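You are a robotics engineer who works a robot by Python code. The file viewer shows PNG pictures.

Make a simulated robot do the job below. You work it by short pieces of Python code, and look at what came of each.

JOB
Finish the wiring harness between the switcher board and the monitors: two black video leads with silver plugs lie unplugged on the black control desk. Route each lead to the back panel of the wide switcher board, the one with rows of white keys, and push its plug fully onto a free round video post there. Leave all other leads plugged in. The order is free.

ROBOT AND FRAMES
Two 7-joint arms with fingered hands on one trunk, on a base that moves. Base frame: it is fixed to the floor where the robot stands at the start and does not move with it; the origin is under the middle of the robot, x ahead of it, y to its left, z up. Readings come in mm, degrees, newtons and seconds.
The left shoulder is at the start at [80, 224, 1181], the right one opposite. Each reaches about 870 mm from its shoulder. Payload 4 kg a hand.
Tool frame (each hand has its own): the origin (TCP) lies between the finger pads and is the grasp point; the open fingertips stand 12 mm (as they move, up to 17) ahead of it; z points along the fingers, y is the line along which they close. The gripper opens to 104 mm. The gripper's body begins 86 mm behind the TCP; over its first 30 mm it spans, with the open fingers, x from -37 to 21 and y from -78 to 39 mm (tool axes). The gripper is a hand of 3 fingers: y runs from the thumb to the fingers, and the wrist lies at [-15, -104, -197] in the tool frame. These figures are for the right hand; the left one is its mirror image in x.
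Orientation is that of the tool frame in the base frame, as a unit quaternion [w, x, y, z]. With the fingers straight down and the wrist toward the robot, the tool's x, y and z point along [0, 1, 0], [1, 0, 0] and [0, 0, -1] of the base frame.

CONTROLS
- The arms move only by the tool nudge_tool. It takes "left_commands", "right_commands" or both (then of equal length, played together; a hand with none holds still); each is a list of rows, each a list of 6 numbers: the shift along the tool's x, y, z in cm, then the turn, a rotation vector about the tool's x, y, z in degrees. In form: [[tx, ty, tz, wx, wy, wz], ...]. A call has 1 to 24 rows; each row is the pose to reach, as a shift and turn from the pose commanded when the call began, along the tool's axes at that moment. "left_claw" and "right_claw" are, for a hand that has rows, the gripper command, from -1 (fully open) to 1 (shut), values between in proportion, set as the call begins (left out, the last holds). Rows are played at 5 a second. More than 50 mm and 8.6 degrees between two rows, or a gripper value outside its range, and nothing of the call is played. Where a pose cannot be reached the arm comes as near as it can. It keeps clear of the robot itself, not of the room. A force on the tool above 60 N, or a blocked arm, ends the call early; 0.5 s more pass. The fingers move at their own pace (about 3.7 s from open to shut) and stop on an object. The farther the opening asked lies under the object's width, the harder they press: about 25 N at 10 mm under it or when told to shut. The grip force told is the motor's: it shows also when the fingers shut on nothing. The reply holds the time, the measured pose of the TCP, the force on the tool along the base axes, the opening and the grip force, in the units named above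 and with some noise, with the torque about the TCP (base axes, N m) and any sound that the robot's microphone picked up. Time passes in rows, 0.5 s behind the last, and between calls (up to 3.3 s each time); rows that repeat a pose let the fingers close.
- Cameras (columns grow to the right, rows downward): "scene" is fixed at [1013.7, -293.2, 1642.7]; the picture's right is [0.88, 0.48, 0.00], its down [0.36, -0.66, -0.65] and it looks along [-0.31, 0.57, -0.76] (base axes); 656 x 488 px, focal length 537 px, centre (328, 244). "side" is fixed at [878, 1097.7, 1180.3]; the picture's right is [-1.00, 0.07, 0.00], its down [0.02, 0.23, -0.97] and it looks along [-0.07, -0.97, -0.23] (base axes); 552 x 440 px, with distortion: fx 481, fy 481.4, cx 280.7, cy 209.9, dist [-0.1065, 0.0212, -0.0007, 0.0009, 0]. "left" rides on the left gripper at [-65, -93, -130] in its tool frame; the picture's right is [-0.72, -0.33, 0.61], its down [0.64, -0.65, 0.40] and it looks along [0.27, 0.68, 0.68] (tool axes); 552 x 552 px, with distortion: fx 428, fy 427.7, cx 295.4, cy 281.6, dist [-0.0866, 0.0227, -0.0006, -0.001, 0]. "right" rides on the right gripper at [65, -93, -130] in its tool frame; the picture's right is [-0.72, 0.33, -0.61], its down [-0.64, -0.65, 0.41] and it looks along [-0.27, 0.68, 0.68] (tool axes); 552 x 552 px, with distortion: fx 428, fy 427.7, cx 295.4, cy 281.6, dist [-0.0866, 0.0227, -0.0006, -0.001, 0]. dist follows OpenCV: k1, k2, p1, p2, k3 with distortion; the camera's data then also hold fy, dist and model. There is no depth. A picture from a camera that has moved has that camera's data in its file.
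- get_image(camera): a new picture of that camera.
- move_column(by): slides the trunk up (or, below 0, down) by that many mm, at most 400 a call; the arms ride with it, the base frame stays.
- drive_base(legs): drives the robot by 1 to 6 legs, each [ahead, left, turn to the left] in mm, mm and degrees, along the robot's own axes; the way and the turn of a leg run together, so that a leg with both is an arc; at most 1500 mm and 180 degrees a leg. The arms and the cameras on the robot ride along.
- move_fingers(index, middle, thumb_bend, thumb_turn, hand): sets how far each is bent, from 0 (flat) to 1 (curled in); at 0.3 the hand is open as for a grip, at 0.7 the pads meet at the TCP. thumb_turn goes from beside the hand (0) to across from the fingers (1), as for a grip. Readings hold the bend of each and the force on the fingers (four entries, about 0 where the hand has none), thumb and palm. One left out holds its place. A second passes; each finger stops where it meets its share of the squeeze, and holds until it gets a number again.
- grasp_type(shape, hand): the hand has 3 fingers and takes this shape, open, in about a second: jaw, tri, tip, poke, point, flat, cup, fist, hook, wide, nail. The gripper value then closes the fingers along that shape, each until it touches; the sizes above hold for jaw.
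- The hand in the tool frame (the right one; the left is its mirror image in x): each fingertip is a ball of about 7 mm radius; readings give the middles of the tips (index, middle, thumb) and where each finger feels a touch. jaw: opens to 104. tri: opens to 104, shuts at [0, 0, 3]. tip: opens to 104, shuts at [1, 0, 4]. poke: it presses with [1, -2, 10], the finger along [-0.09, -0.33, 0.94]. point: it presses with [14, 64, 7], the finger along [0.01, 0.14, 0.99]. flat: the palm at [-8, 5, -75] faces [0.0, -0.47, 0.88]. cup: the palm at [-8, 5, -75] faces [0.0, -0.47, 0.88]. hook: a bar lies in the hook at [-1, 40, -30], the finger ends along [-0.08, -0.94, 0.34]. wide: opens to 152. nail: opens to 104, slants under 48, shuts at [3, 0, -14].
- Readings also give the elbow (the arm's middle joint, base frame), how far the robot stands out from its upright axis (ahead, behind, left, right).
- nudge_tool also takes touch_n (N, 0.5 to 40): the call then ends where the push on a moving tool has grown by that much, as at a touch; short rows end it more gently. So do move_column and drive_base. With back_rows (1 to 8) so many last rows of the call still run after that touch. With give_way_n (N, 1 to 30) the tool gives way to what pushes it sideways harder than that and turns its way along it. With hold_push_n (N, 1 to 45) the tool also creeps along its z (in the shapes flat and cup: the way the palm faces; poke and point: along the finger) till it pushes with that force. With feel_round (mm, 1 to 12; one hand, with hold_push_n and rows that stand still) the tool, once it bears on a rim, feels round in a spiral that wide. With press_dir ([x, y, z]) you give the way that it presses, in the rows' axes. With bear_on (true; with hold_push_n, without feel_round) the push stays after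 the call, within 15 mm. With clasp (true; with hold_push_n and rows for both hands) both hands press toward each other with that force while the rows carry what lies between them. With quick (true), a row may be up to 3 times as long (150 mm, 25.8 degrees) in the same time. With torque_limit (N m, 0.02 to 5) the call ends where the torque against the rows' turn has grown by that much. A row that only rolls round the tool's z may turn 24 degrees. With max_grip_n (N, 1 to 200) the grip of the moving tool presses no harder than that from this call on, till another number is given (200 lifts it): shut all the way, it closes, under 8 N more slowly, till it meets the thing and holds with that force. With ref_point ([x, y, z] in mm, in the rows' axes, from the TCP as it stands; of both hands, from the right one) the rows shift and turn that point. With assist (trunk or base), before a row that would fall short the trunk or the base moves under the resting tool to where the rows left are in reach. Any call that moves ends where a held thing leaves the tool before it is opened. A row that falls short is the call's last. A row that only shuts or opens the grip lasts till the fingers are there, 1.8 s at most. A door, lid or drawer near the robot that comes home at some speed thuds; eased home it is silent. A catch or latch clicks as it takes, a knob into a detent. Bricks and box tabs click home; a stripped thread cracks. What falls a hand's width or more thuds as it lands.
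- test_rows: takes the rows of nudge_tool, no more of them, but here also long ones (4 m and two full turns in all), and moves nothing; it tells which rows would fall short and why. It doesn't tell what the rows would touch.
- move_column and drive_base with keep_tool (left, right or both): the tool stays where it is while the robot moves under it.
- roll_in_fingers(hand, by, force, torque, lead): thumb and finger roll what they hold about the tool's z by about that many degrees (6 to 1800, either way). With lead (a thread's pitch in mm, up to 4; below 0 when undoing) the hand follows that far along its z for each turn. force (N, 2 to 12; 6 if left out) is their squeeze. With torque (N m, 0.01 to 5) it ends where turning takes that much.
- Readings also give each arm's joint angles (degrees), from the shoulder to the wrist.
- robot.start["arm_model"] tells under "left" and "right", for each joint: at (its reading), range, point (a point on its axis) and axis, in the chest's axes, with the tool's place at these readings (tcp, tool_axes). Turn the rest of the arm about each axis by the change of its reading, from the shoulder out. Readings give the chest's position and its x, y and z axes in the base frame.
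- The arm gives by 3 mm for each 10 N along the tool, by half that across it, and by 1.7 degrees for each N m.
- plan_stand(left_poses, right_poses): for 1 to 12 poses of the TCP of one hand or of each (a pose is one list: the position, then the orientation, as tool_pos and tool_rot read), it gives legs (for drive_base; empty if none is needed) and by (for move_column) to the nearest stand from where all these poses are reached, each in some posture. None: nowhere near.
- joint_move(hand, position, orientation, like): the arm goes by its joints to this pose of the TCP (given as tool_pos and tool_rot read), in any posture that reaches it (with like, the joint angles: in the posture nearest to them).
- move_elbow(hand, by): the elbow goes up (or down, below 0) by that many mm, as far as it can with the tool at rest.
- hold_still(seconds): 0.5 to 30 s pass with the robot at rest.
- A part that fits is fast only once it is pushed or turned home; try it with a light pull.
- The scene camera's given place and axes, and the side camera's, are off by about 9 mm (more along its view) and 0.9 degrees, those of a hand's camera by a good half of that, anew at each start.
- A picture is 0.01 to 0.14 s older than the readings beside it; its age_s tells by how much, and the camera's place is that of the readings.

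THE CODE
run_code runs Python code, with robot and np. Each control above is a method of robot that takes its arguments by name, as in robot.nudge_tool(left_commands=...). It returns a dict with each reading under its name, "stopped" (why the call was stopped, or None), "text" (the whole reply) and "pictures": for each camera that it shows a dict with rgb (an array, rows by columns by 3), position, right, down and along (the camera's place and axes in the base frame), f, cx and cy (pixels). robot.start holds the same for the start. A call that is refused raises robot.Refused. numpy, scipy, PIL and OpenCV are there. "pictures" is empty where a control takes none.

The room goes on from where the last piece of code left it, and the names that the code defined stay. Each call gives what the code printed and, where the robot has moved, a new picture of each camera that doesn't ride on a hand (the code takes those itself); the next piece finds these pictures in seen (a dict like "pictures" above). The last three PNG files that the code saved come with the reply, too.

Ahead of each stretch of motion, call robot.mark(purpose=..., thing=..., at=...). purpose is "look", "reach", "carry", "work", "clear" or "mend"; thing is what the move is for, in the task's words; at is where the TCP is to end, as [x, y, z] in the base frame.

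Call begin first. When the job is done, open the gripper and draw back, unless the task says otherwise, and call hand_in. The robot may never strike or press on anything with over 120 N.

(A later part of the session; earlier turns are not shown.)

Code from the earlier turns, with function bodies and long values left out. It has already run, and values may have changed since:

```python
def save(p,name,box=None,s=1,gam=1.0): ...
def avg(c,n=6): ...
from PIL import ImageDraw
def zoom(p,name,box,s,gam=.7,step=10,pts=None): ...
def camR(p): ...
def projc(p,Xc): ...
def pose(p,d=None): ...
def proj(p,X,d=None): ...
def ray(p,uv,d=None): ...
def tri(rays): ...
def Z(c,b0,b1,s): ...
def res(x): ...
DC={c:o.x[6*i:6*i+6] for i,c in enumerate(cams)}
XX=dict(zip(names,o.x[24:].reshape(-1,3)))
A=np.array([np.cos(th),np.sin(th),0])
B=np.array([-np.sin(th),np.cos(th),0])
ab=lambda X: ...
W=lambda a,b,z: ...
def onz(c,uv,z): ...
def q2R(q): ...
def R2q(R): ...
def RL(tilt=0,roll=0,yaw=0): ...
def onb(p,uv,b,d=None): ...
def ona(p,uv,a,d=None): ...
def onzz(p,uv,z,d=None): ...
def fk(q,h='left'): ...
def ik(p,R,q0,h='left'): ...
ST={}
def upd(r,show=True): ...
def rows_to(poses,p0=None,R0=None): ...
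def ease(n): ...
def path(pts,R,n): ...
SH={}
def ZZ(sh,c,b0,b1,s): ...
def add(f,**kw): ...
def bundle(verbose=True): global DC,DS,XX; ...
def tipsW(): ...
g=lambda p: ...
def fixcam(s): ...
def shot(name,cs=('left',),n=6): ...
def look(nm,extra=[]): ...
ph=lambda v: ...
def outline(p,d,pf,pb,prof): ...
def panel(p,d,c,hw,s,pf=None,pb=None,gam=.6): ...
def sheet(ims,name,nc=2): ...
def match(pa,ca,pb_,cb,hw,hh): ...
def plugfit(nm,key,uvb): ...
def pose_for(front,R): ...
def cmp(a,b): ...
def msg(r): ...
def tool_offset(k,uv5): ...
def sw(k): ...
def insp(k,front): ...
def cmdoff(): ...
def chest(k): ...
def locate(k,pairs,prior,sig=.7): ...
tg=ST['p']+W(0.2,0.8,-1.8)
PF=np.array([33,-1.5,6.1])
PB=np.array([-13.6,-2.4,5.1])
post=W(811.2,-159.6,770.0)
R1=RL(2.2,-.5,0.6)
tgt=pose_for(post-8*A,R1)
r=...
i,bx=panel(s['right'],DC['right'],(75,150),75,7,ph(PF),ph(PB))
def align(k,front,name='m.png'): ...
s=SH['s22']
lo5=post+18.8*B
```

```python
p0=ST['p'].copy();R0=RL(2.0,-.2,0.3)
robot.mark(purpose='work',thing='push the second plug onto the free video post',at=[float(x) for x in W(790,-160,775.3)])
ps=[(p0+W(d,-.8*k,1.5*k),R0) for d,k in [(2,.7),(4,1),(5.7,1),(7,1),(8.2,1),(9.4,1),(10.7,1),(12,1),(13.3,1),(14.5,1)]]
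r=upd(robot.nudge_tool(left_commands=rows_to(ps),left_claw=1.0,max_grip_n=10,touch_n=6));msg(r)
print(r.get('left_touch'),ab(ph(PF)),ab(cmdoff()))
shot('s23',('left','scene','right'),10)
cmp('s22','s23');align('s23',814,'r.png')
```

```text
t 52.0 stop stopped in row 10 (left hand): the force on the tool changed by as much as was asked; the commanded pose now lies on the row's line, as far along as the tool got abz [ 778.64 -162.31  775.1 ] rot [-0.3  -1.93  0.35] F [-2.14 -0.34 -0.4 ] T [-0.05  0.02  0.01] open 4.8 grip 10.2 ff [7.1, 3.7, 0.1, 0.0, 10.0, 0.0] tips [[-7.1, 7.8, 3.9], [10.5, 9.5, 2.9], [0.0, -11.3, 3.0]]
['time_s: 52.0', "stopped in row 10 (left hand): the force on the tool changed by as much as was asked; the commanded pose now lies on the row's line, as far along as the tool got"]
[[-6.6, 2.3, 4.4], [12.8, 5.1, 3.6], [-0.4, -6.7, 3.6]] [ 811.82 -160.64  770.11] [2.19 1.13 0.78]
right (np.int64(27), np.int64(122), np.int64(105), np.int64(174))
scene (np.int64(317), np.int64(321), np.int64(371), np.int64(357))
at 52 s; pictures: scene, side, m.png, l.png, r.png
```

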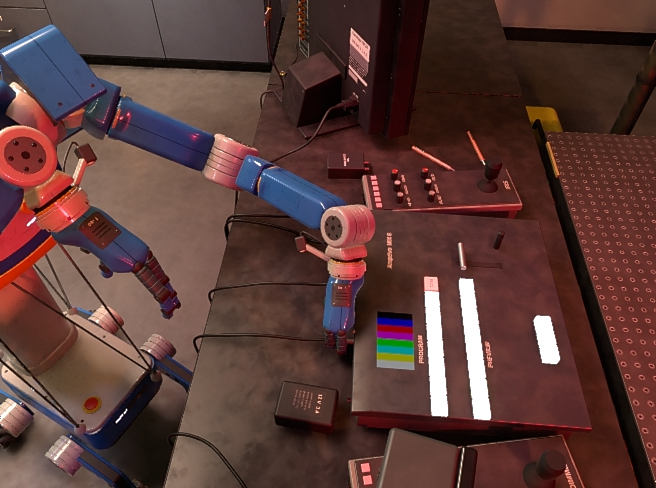

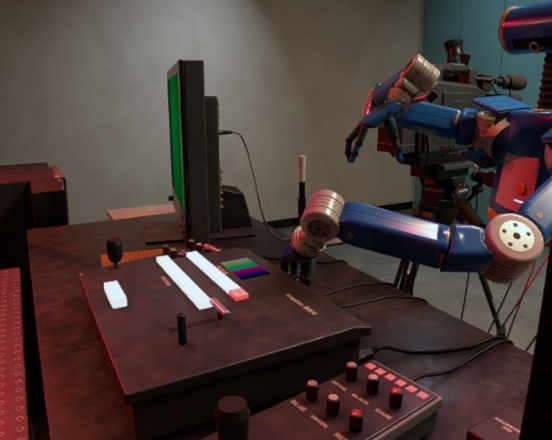

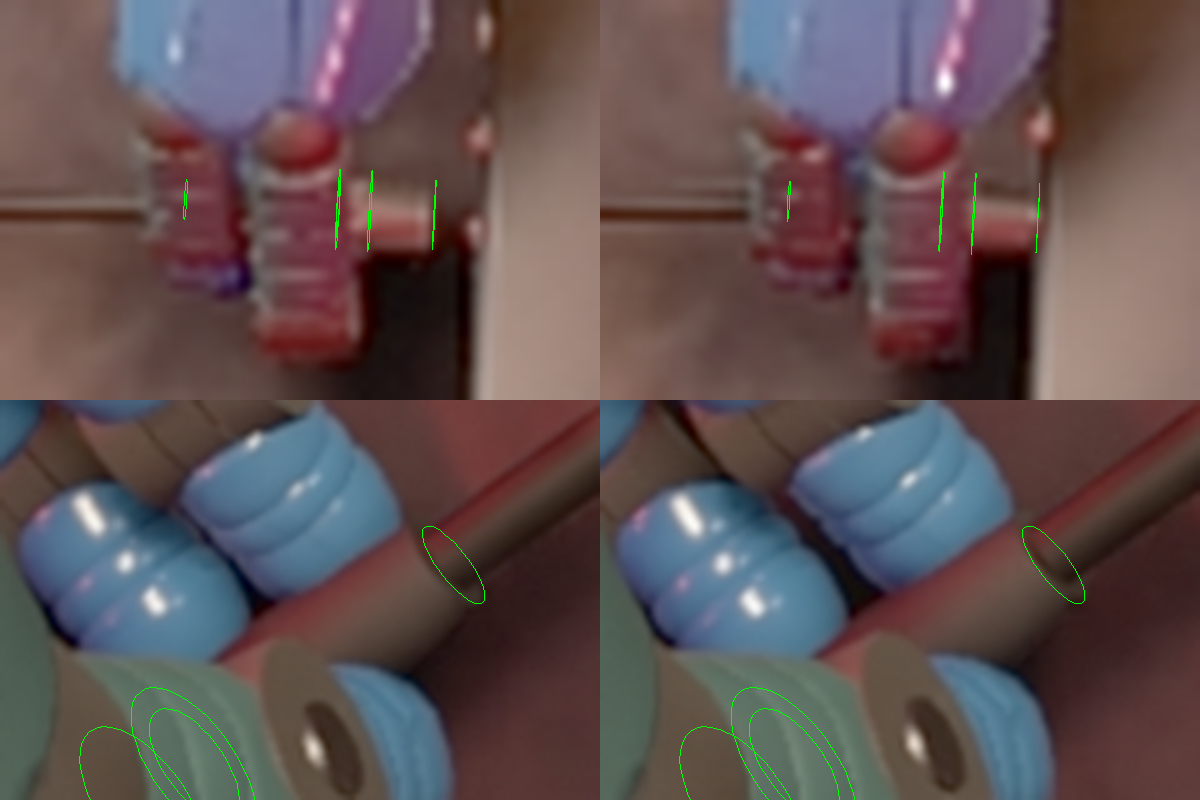

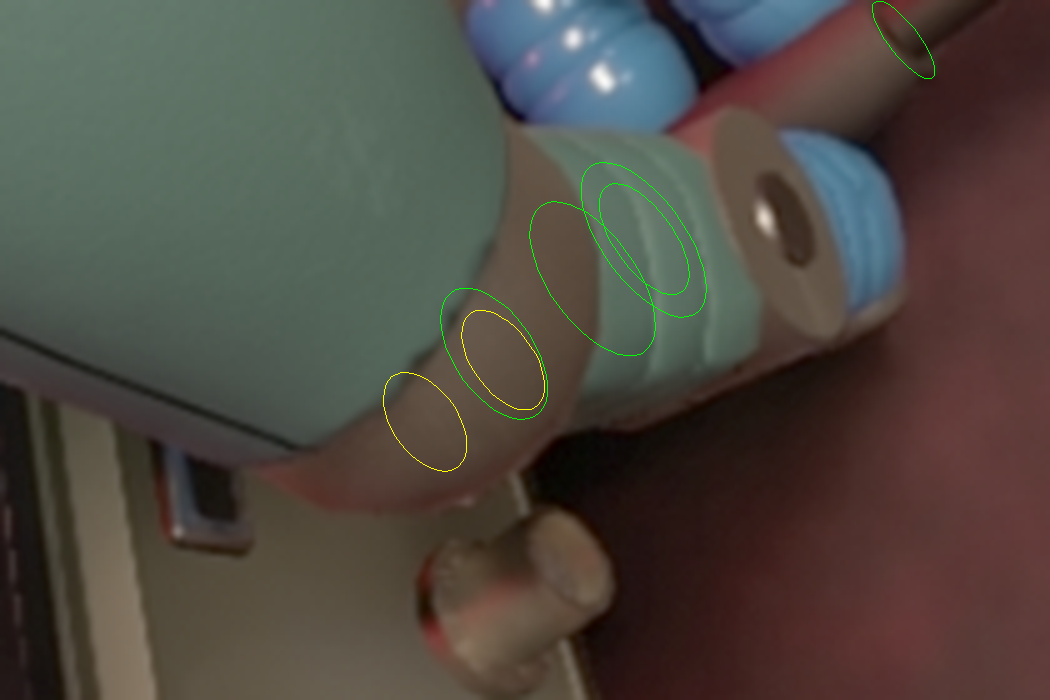

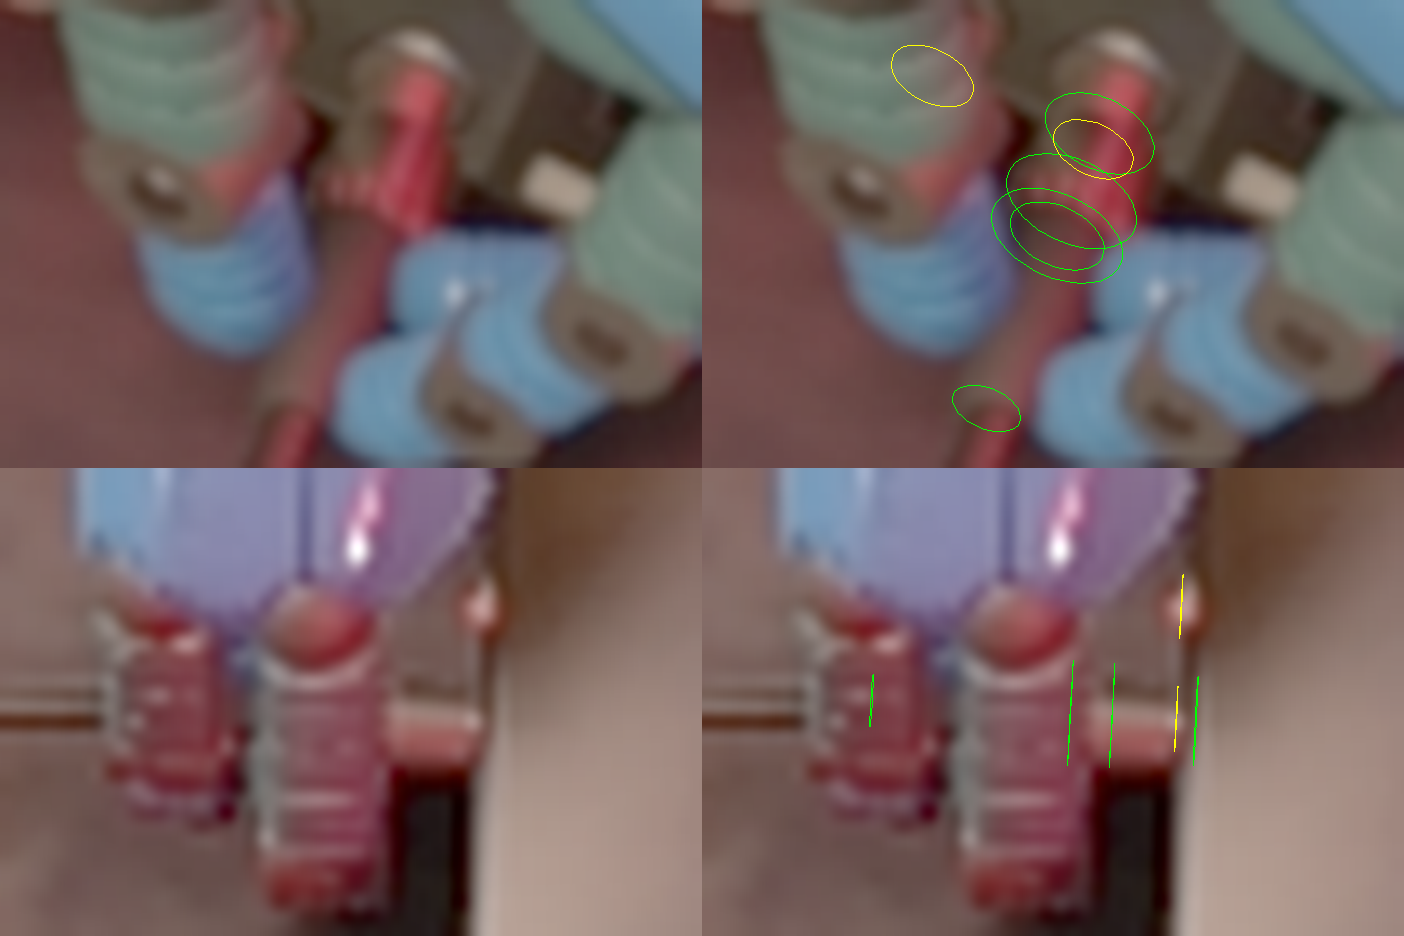

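```python
d=locate('s23',[(lo5,(160+572/5-.5,350+557/5-.5))],W(.5,.2,.2))
p0=ST['p'].copy();R0=RL(3.0,-.2,0.3)
ps=[(p0+W(-1.6,.1,.6),RL(2.4,-.2,.3)),(p0+W(-1.6,.3,1.3),R0)]
r=upd(robot.nudge_tool(left_commands=rows_to(ps)));msg(r)
print(r.get('left_touch'),ab(ph(PF)),ab(cmdoff()))
shot('s24',('left','scene','right'),12)
cmp('s23','s24');align('s24',811,'r.png')
```

```text
tool at [ 779.22 -162.08  775.34] res [-0.05  0.05  0.08  0.09  0.05]
t 52.7 stop None abz [ 779.13 -162.43  777.  ] rot [-0.24 -3.23  0.46] F [-1.77  0.7   0.  ] T [ 0.01 -0.02  0.01] open 4.8 grip 10.3 ff [7.1, 3.2, 0.1, 0.0, 10.2, 0.1] tips [[-7.1, 7.8, 3.9], [10.5, 9.1, 3.9], [0.0, -11.3, 3.0]]
['time_s: 52.7']
[[-6.9, 3.0, 5.2], [13.5, 5.5, 3.4], [0.1, -7.3, 4.1]] [ 812.41 -160.69  772.76] [0.41 0.92 0.19]
right (np.int64(27), np.int64(123), np.int64(105), np.int64(175))
scene (np.int64(317), np.int64(321), np.int64(371), np.int64(357))
at 53 s; pictures: scene, side, m.png, l.png, r.png
```

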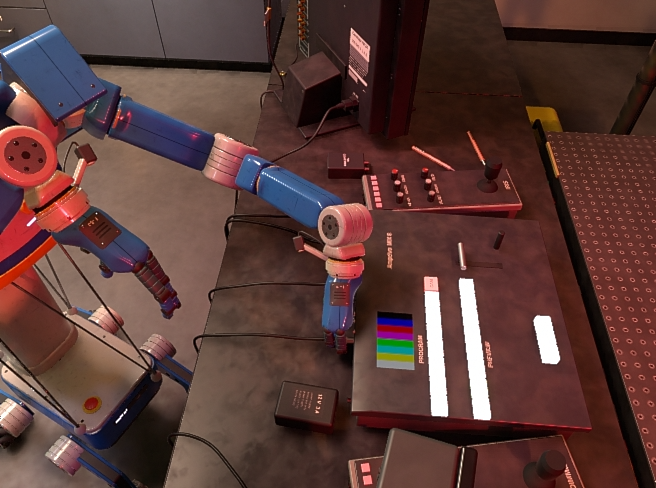

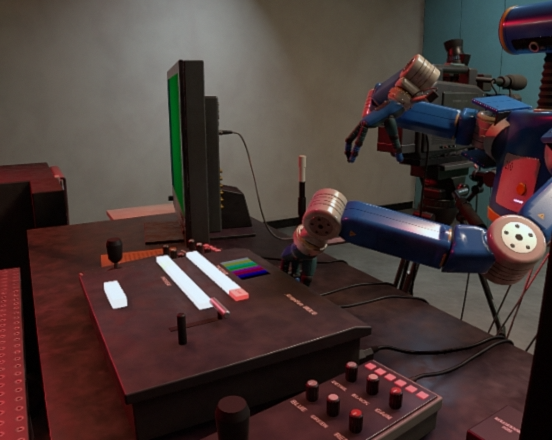

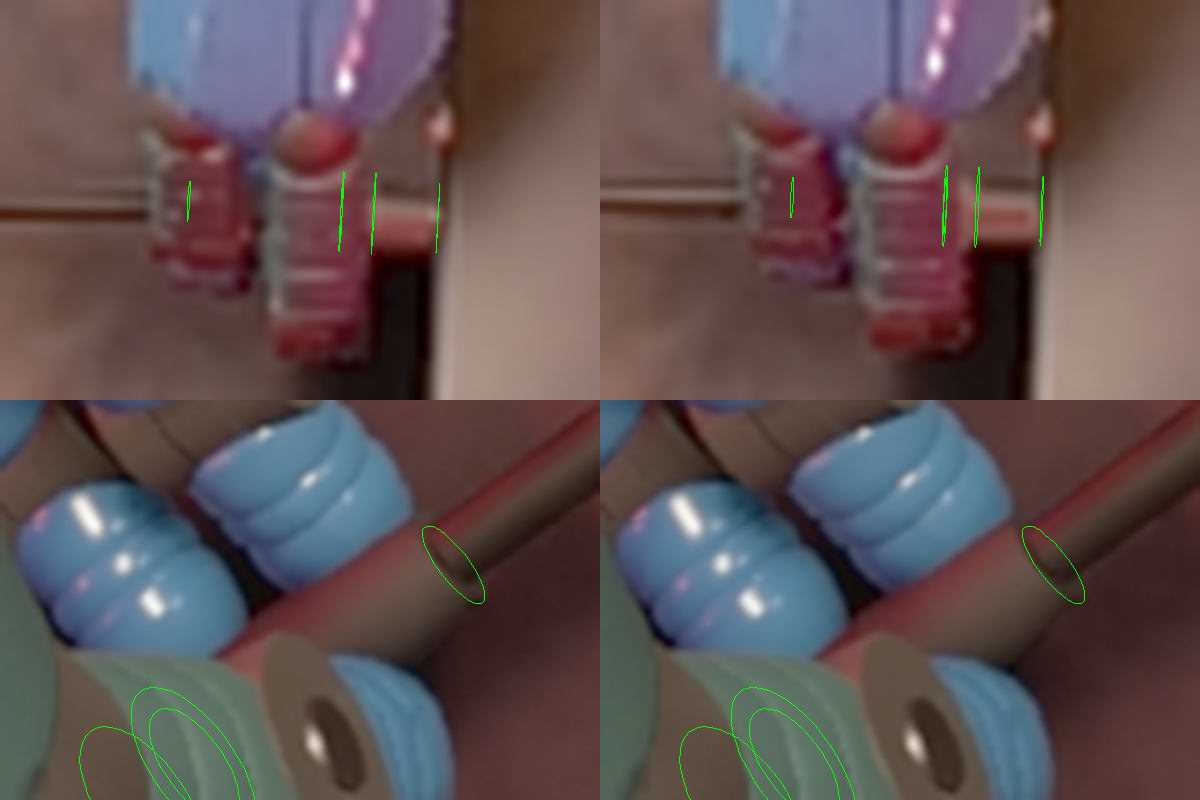

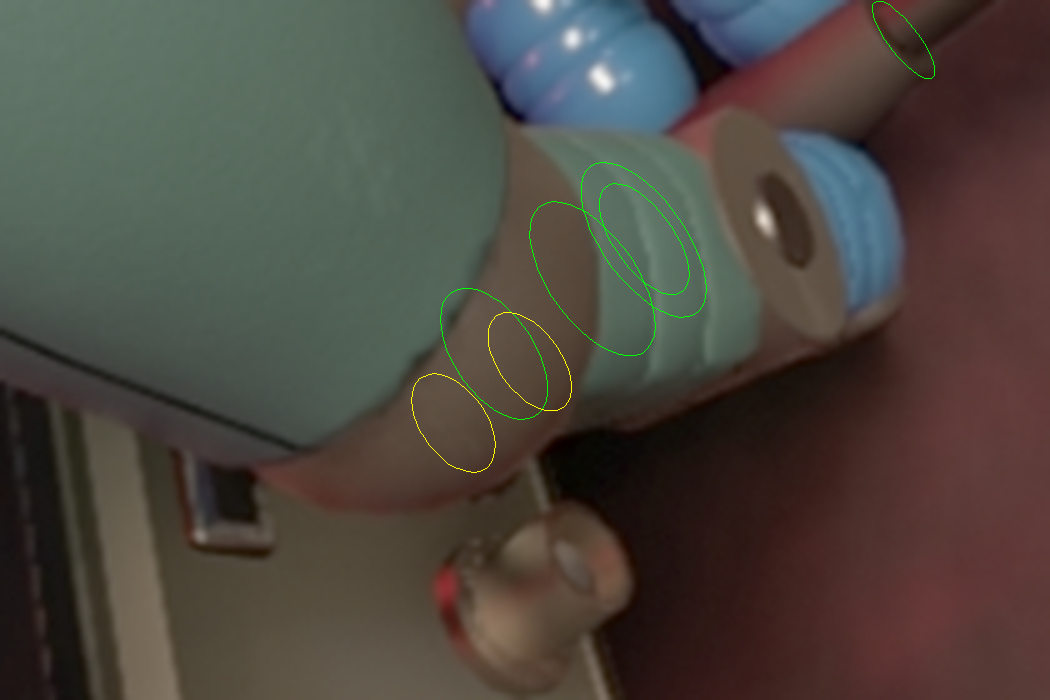

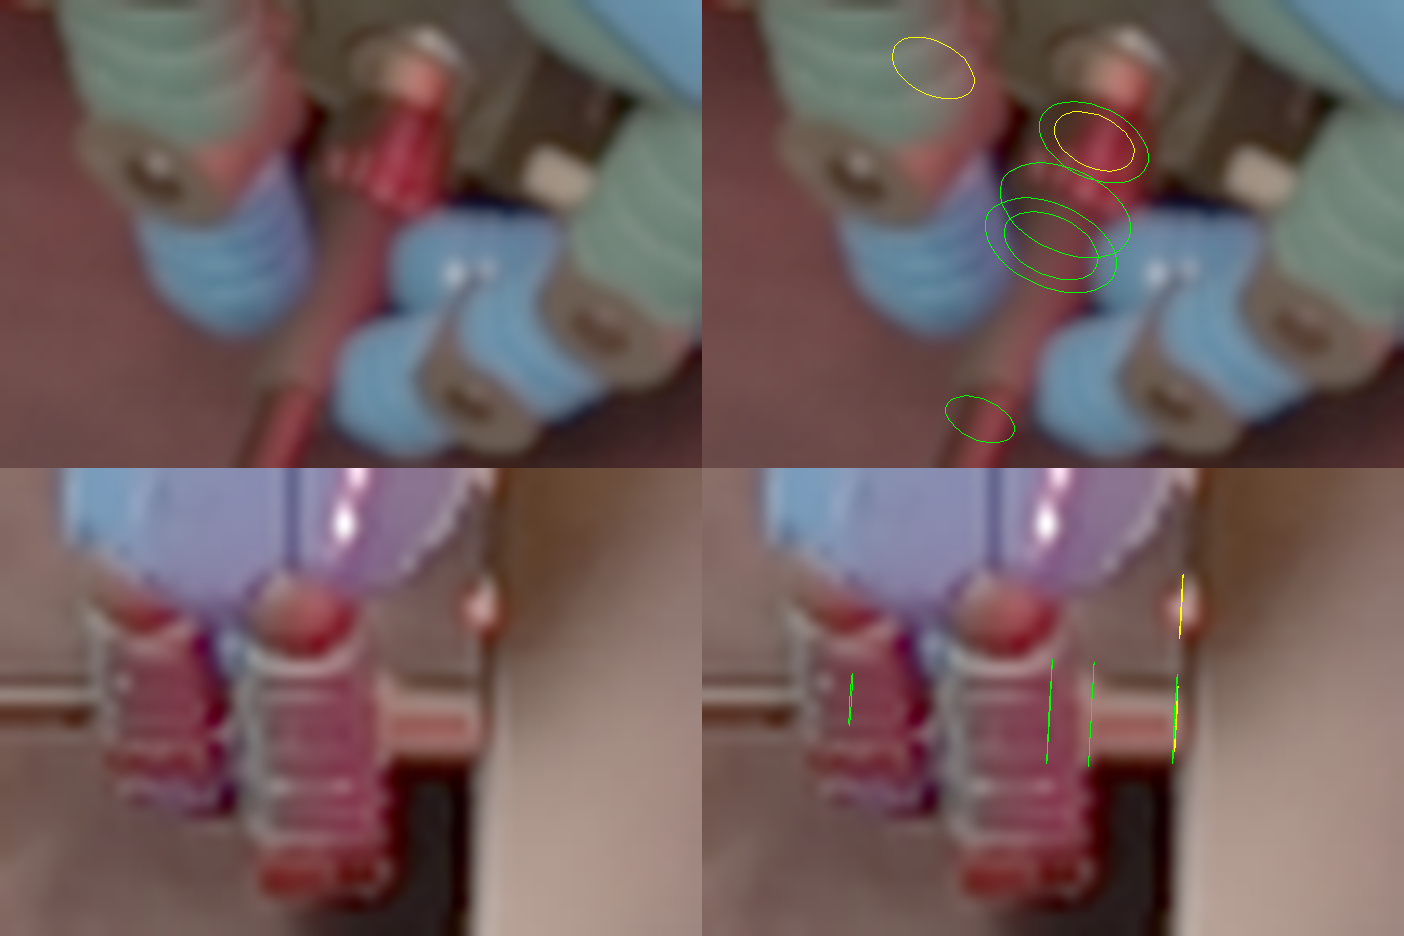

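```python
p0=ST['p'].copy();R0=ST['R'].copy()
ps=[(p0+W(*v),R0) for v in [(0,.8,-.4),(.4,1.2,-.6),(1.6,1.3,-.6),(3,1.4,-.6),(4.5,1.6,-.7),(6,1.9,-.8),(7.5,2.2,-.9)]]
r=upd(robot.nudge_tool(left_commands=rows_to(ps),touch_n=7));msg(r)
print(r.get('left_touch'),ab(ph(PF)),ab(cmdoff()))
shot('s25',('left','scene','right'),12)
cmp('s24','s25');align('s25',814,'r.png')
```

```text
t 55.0 stop stopped in row 7 (left hand): the force on the tool changed by as much as was asked; the commanded pose now lies on the row's line, as far along as the tool got abz [ 782.52 -160.57  776.6 ] rot [-0.27 -2.87  0.35] F [-3.55 -0.79  0.2 ] T [ 0.   -0.01 -0.01] open 4.9 grip 9.6 ff [7.1, 4.1, 0.0, 0.0, 9.9, 0.0] tips [[-7.1, 7.8, 3.9], [11.1, 9.3, 3.0], [-1.1, -11.7, 3.8]]
['time_s: 55.0', "stopped in row 7 (left hand): the force on the tool changed by as much as was asked; the commanded pose now lies on the row's line, as far along as the tool got"]
[[-6.8, 2.4, 4.6], [13.2, 5.2, 4.4], [0.0, -6.8, 3.8]] [ 815.77 -158.9   772.15] [ 1.18  1.22 -0.1 ]
right (np.int64(27), np.int64(122), np.int64(105), np.int64(174))
scene (np.int64(317), np.int64(321), np.int64(371), np.int64(357))
at 55 s; pictures: scene, side, m.png, l.png, r.png
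```

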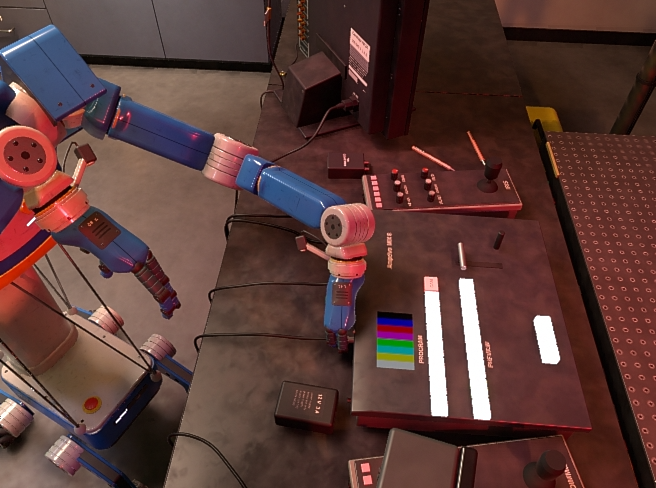

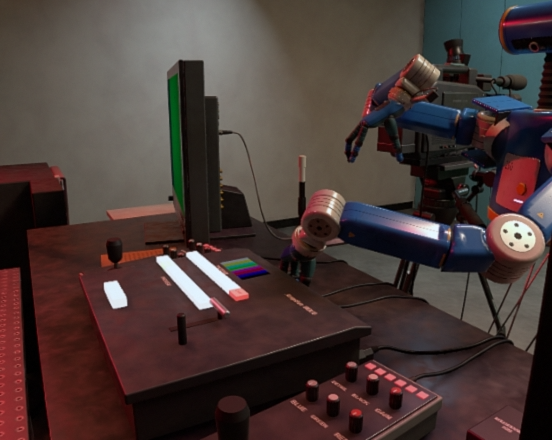

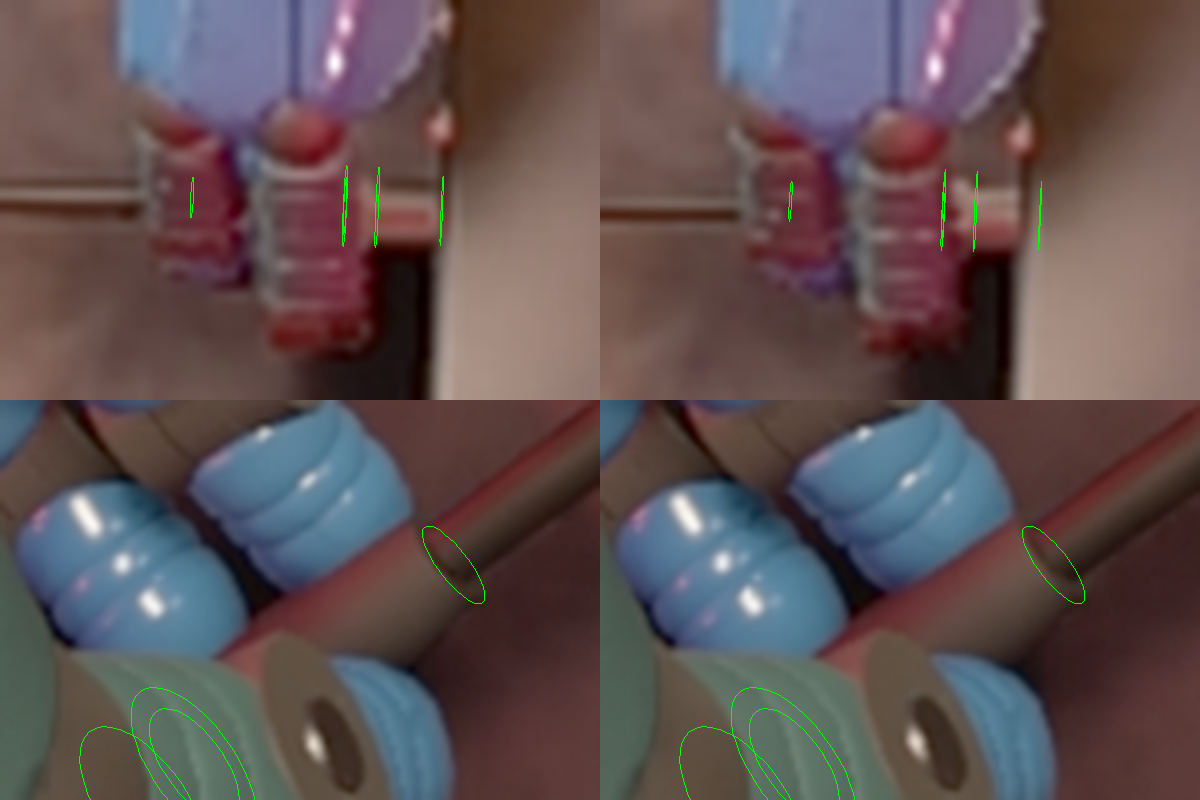

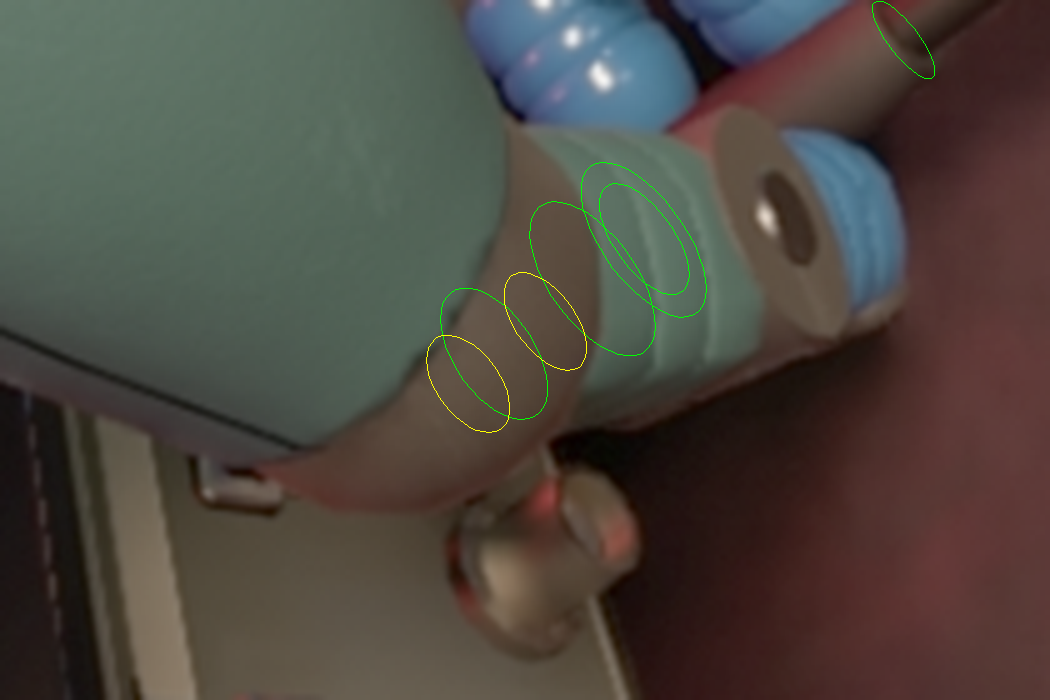

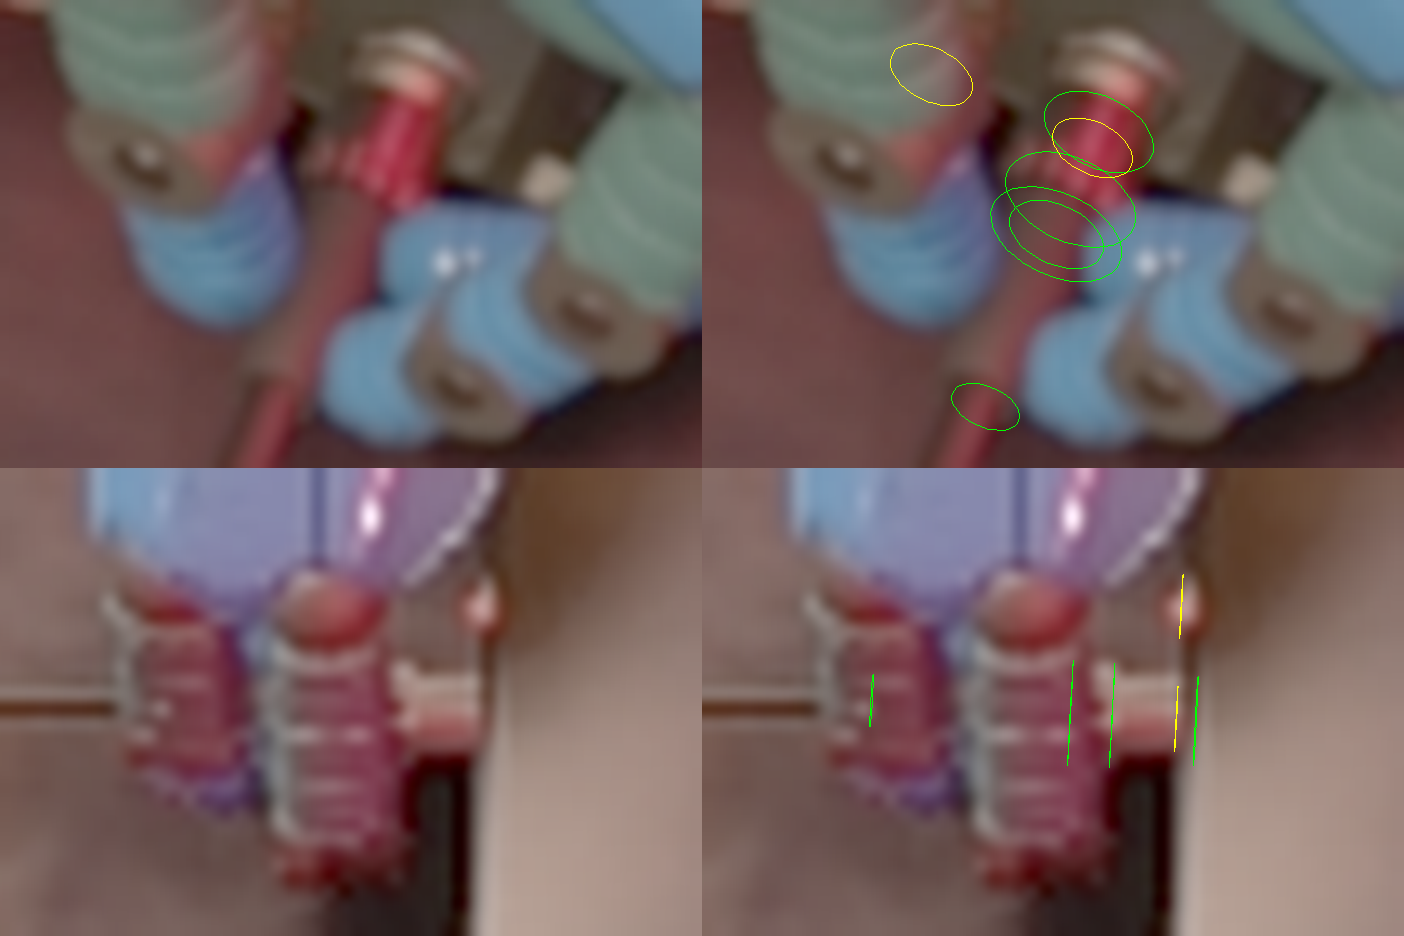

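```python
p0=ST['p'].copy();R0=ST['R'].copy()
robot.mark(purpose='work',thing='press the second plug home on the video post',at=[float(x) for x in W(792,-159,776)])
ps=[(p0+W(a,b,z),RL(2.9,-.3,.35+y)) for a,b,z,y in [(2.5,0,-.6,0),(5.5,.3,-1.2,-.4),(8.5,.8,-1.7,-1),(11.5,1.4,-2.1,-1.7),(14,2.2,-2.4,-2.4),(15.5,3.0,-2.6,-3)]]
r=upd(robot.nudge_tool(left_commands=rows_to(ps),left_claw=1.0,max_grip_n=18));msg(r)
print(r.get('left_touch'),ab(ph(PF)),ab(cmdoff()))
shot('s26',('left','scene','right'),12)
insp('s26',820.7);align('s26',820.7,'r.png')
```

```text
t 56.6 stop None abz [ 793.63 -159.83  775.6 ] rot [-0.5  -2.82 -3.05] F [-11.34  -1.95   2.5 ] T [-0.01  0.08 -0.08] open 3.2 grip 17.9 ff [12.2, 6.0, 0.0, 0.0, 15.5, 0.1] tips [[-7.3, 8.2, 4.9], [10.2, 8.1, 3.8], [-5.0, -9.8, 3.6]]
['time_s: 56.6']
[[-6.8, 4.5, 6.0], [9.7, 4.3, 5.3], [-4.6, -6.1, 4.4]] [ 826.93 -160.14  771.13] [ 5.93  2.81 -1.15]
(np.int64(200), np.int64(295), np.int64(470), np.int64(475))
right (np.int64(27), np.int64(122), np.int64(105), np.int64(174))
scene (np.int64(317), np.int64(321), np.int64(371), np.int64(357))
at 57 s; pictures: scene, side, l.png, s.png, r.png
```

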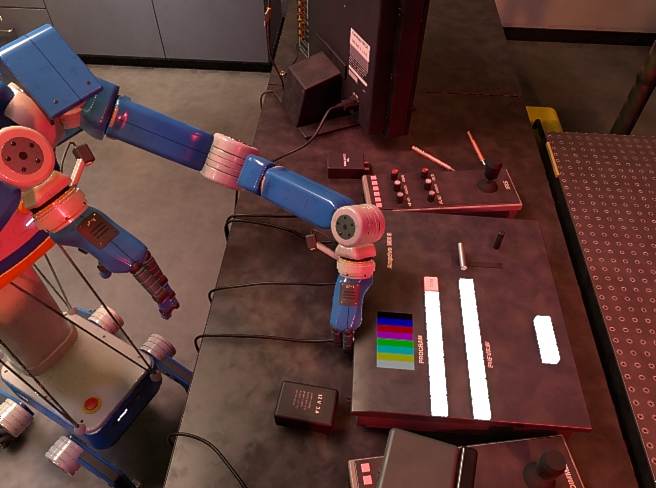

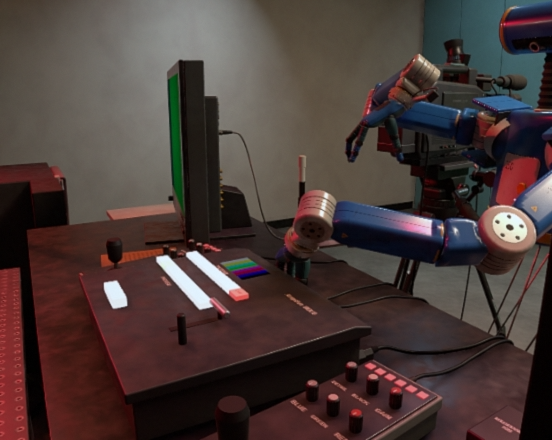

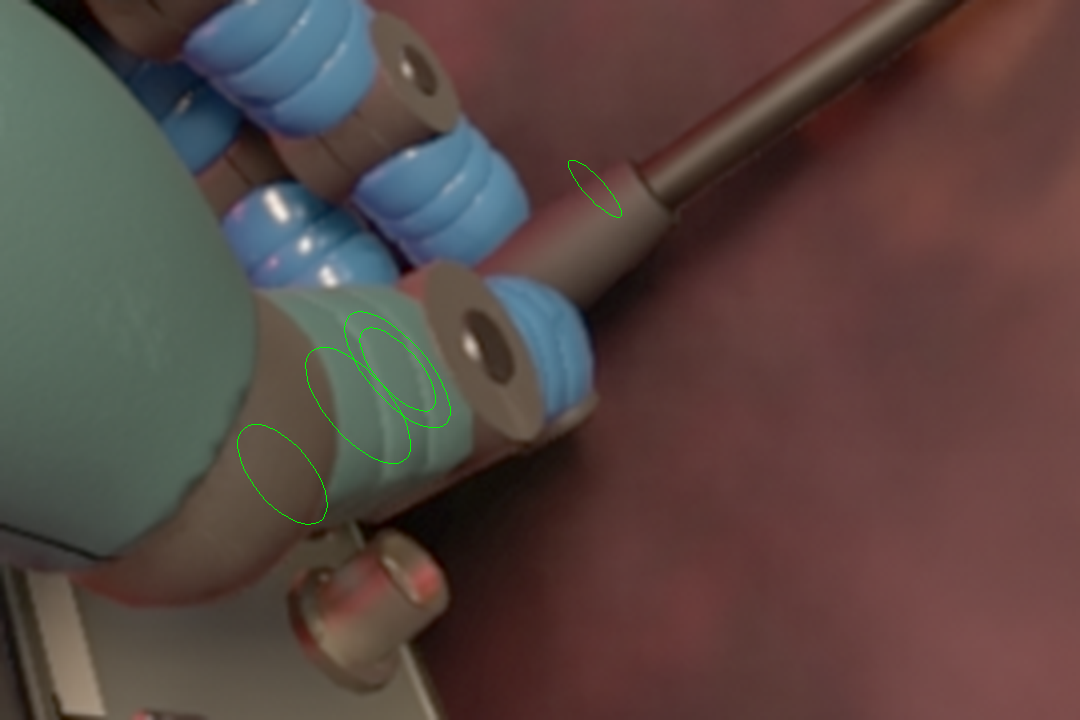

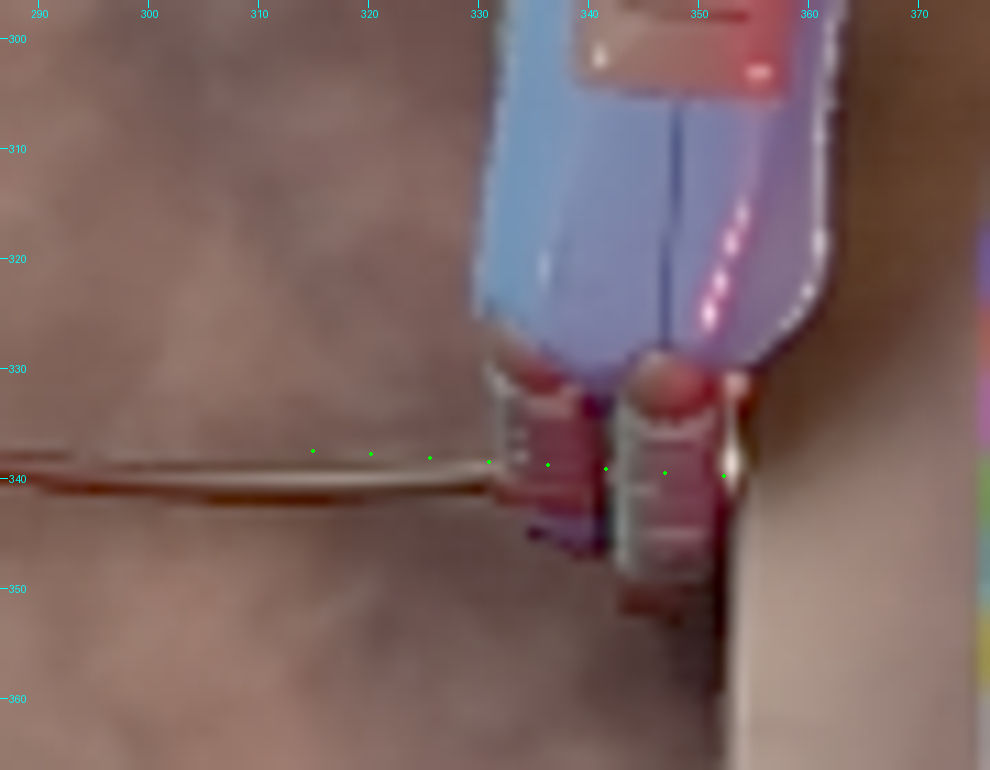

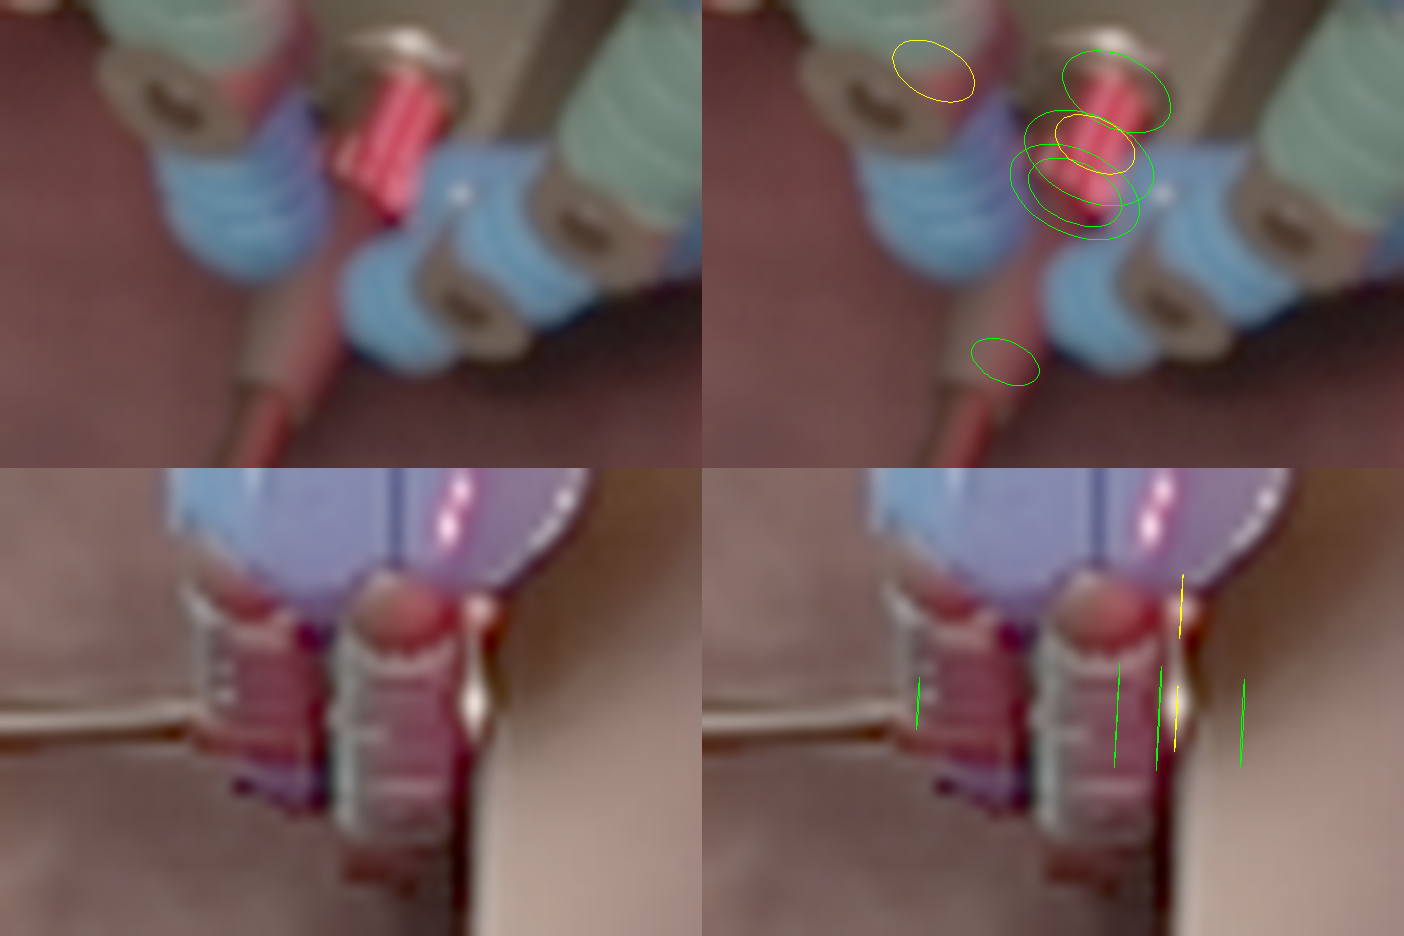

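```python
s=SH['s26'];d=locate('s26',[(lo5,(200+413/4-.5,295+571/4-.5))],W(0,0,0))
for z in (763,765,767):
    X=onzz(s['left'],(362.5,341.5),z-d[2],DC['left'])+d;print(ab(X),proj(s['scene'],X+(X-post)*.05,DC['scene']),proj(s['right'],X,DC['right']))
g2=W(782,-160.3,769.5)
robot.mark(purpose='mend',thing='second plug, to grip it on its axis',at=[float(x) for x in g2])
off=cmdoff();p0=ST['p'].copy()
ps=[(p0+W(0,0,0),ST['R'])]+path([p0+W(-3,-.2,-1.2),g2],RL(7,-1,-1),4)
r=upd(robot.nudge_tool(left_commands=rows_to(ps,p0+off),left_claw=0.6));msg(r)
print(ab(tipsW()),ab(cmdoff()))
shot('s27',('left','scene','right'),12)
insp('s27',817);align('s27',817,'r.png')
```

```text
tool at [ 793.96 -159.83  775.8 ] res [-0.28  0.12  0.42  0.2   0.29]
[ 771.7  -160.08  763.  ] [[330.74 340.75]] [[ 58.46 167.49]]
[ 771.08 -158.7   765.  ] [[330.46 339.48]] [[ 57.38 166.22]]
[ 770.47 -157.32  767.  ] [[330.17 338.2 ]] [[ 56.28 164.94]]
t 58.0 stop None abz [ 782.9  -158.77  768.7 ] rot [-0.59 -7.03 -0.66] F [-0.12 -0.5  -0.1 ] T [ 0.03 -0.    0.01] open 22.0 grip 0.1 ff [0.0, 0.0, 0.0, 0.0, 0.0, 0.0] tips [[-6.0, 18.0, 4.0], [10.9, 17.3, 3.6], [-0.1, -18.9, 3.4]]
['time_s: 58.0']
[[ 777.22 -176.74  764.17]
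 [ 793.95 -176.22  766.63]
 [ 783.45 -139.91  765.13]] [-1.2  -1.83  0.36]
(np.int64(200), np.int64(295), np.int64(470), np.int64(475))
right (np.int64(27), np.int64(123), np.int64(105), np.int64(175))
scene (np.int64(317), np.int64(321), np.int64(371), np.int64(357))
at 58 s; pictures: scene, side, l.png, s.png, r.png
```

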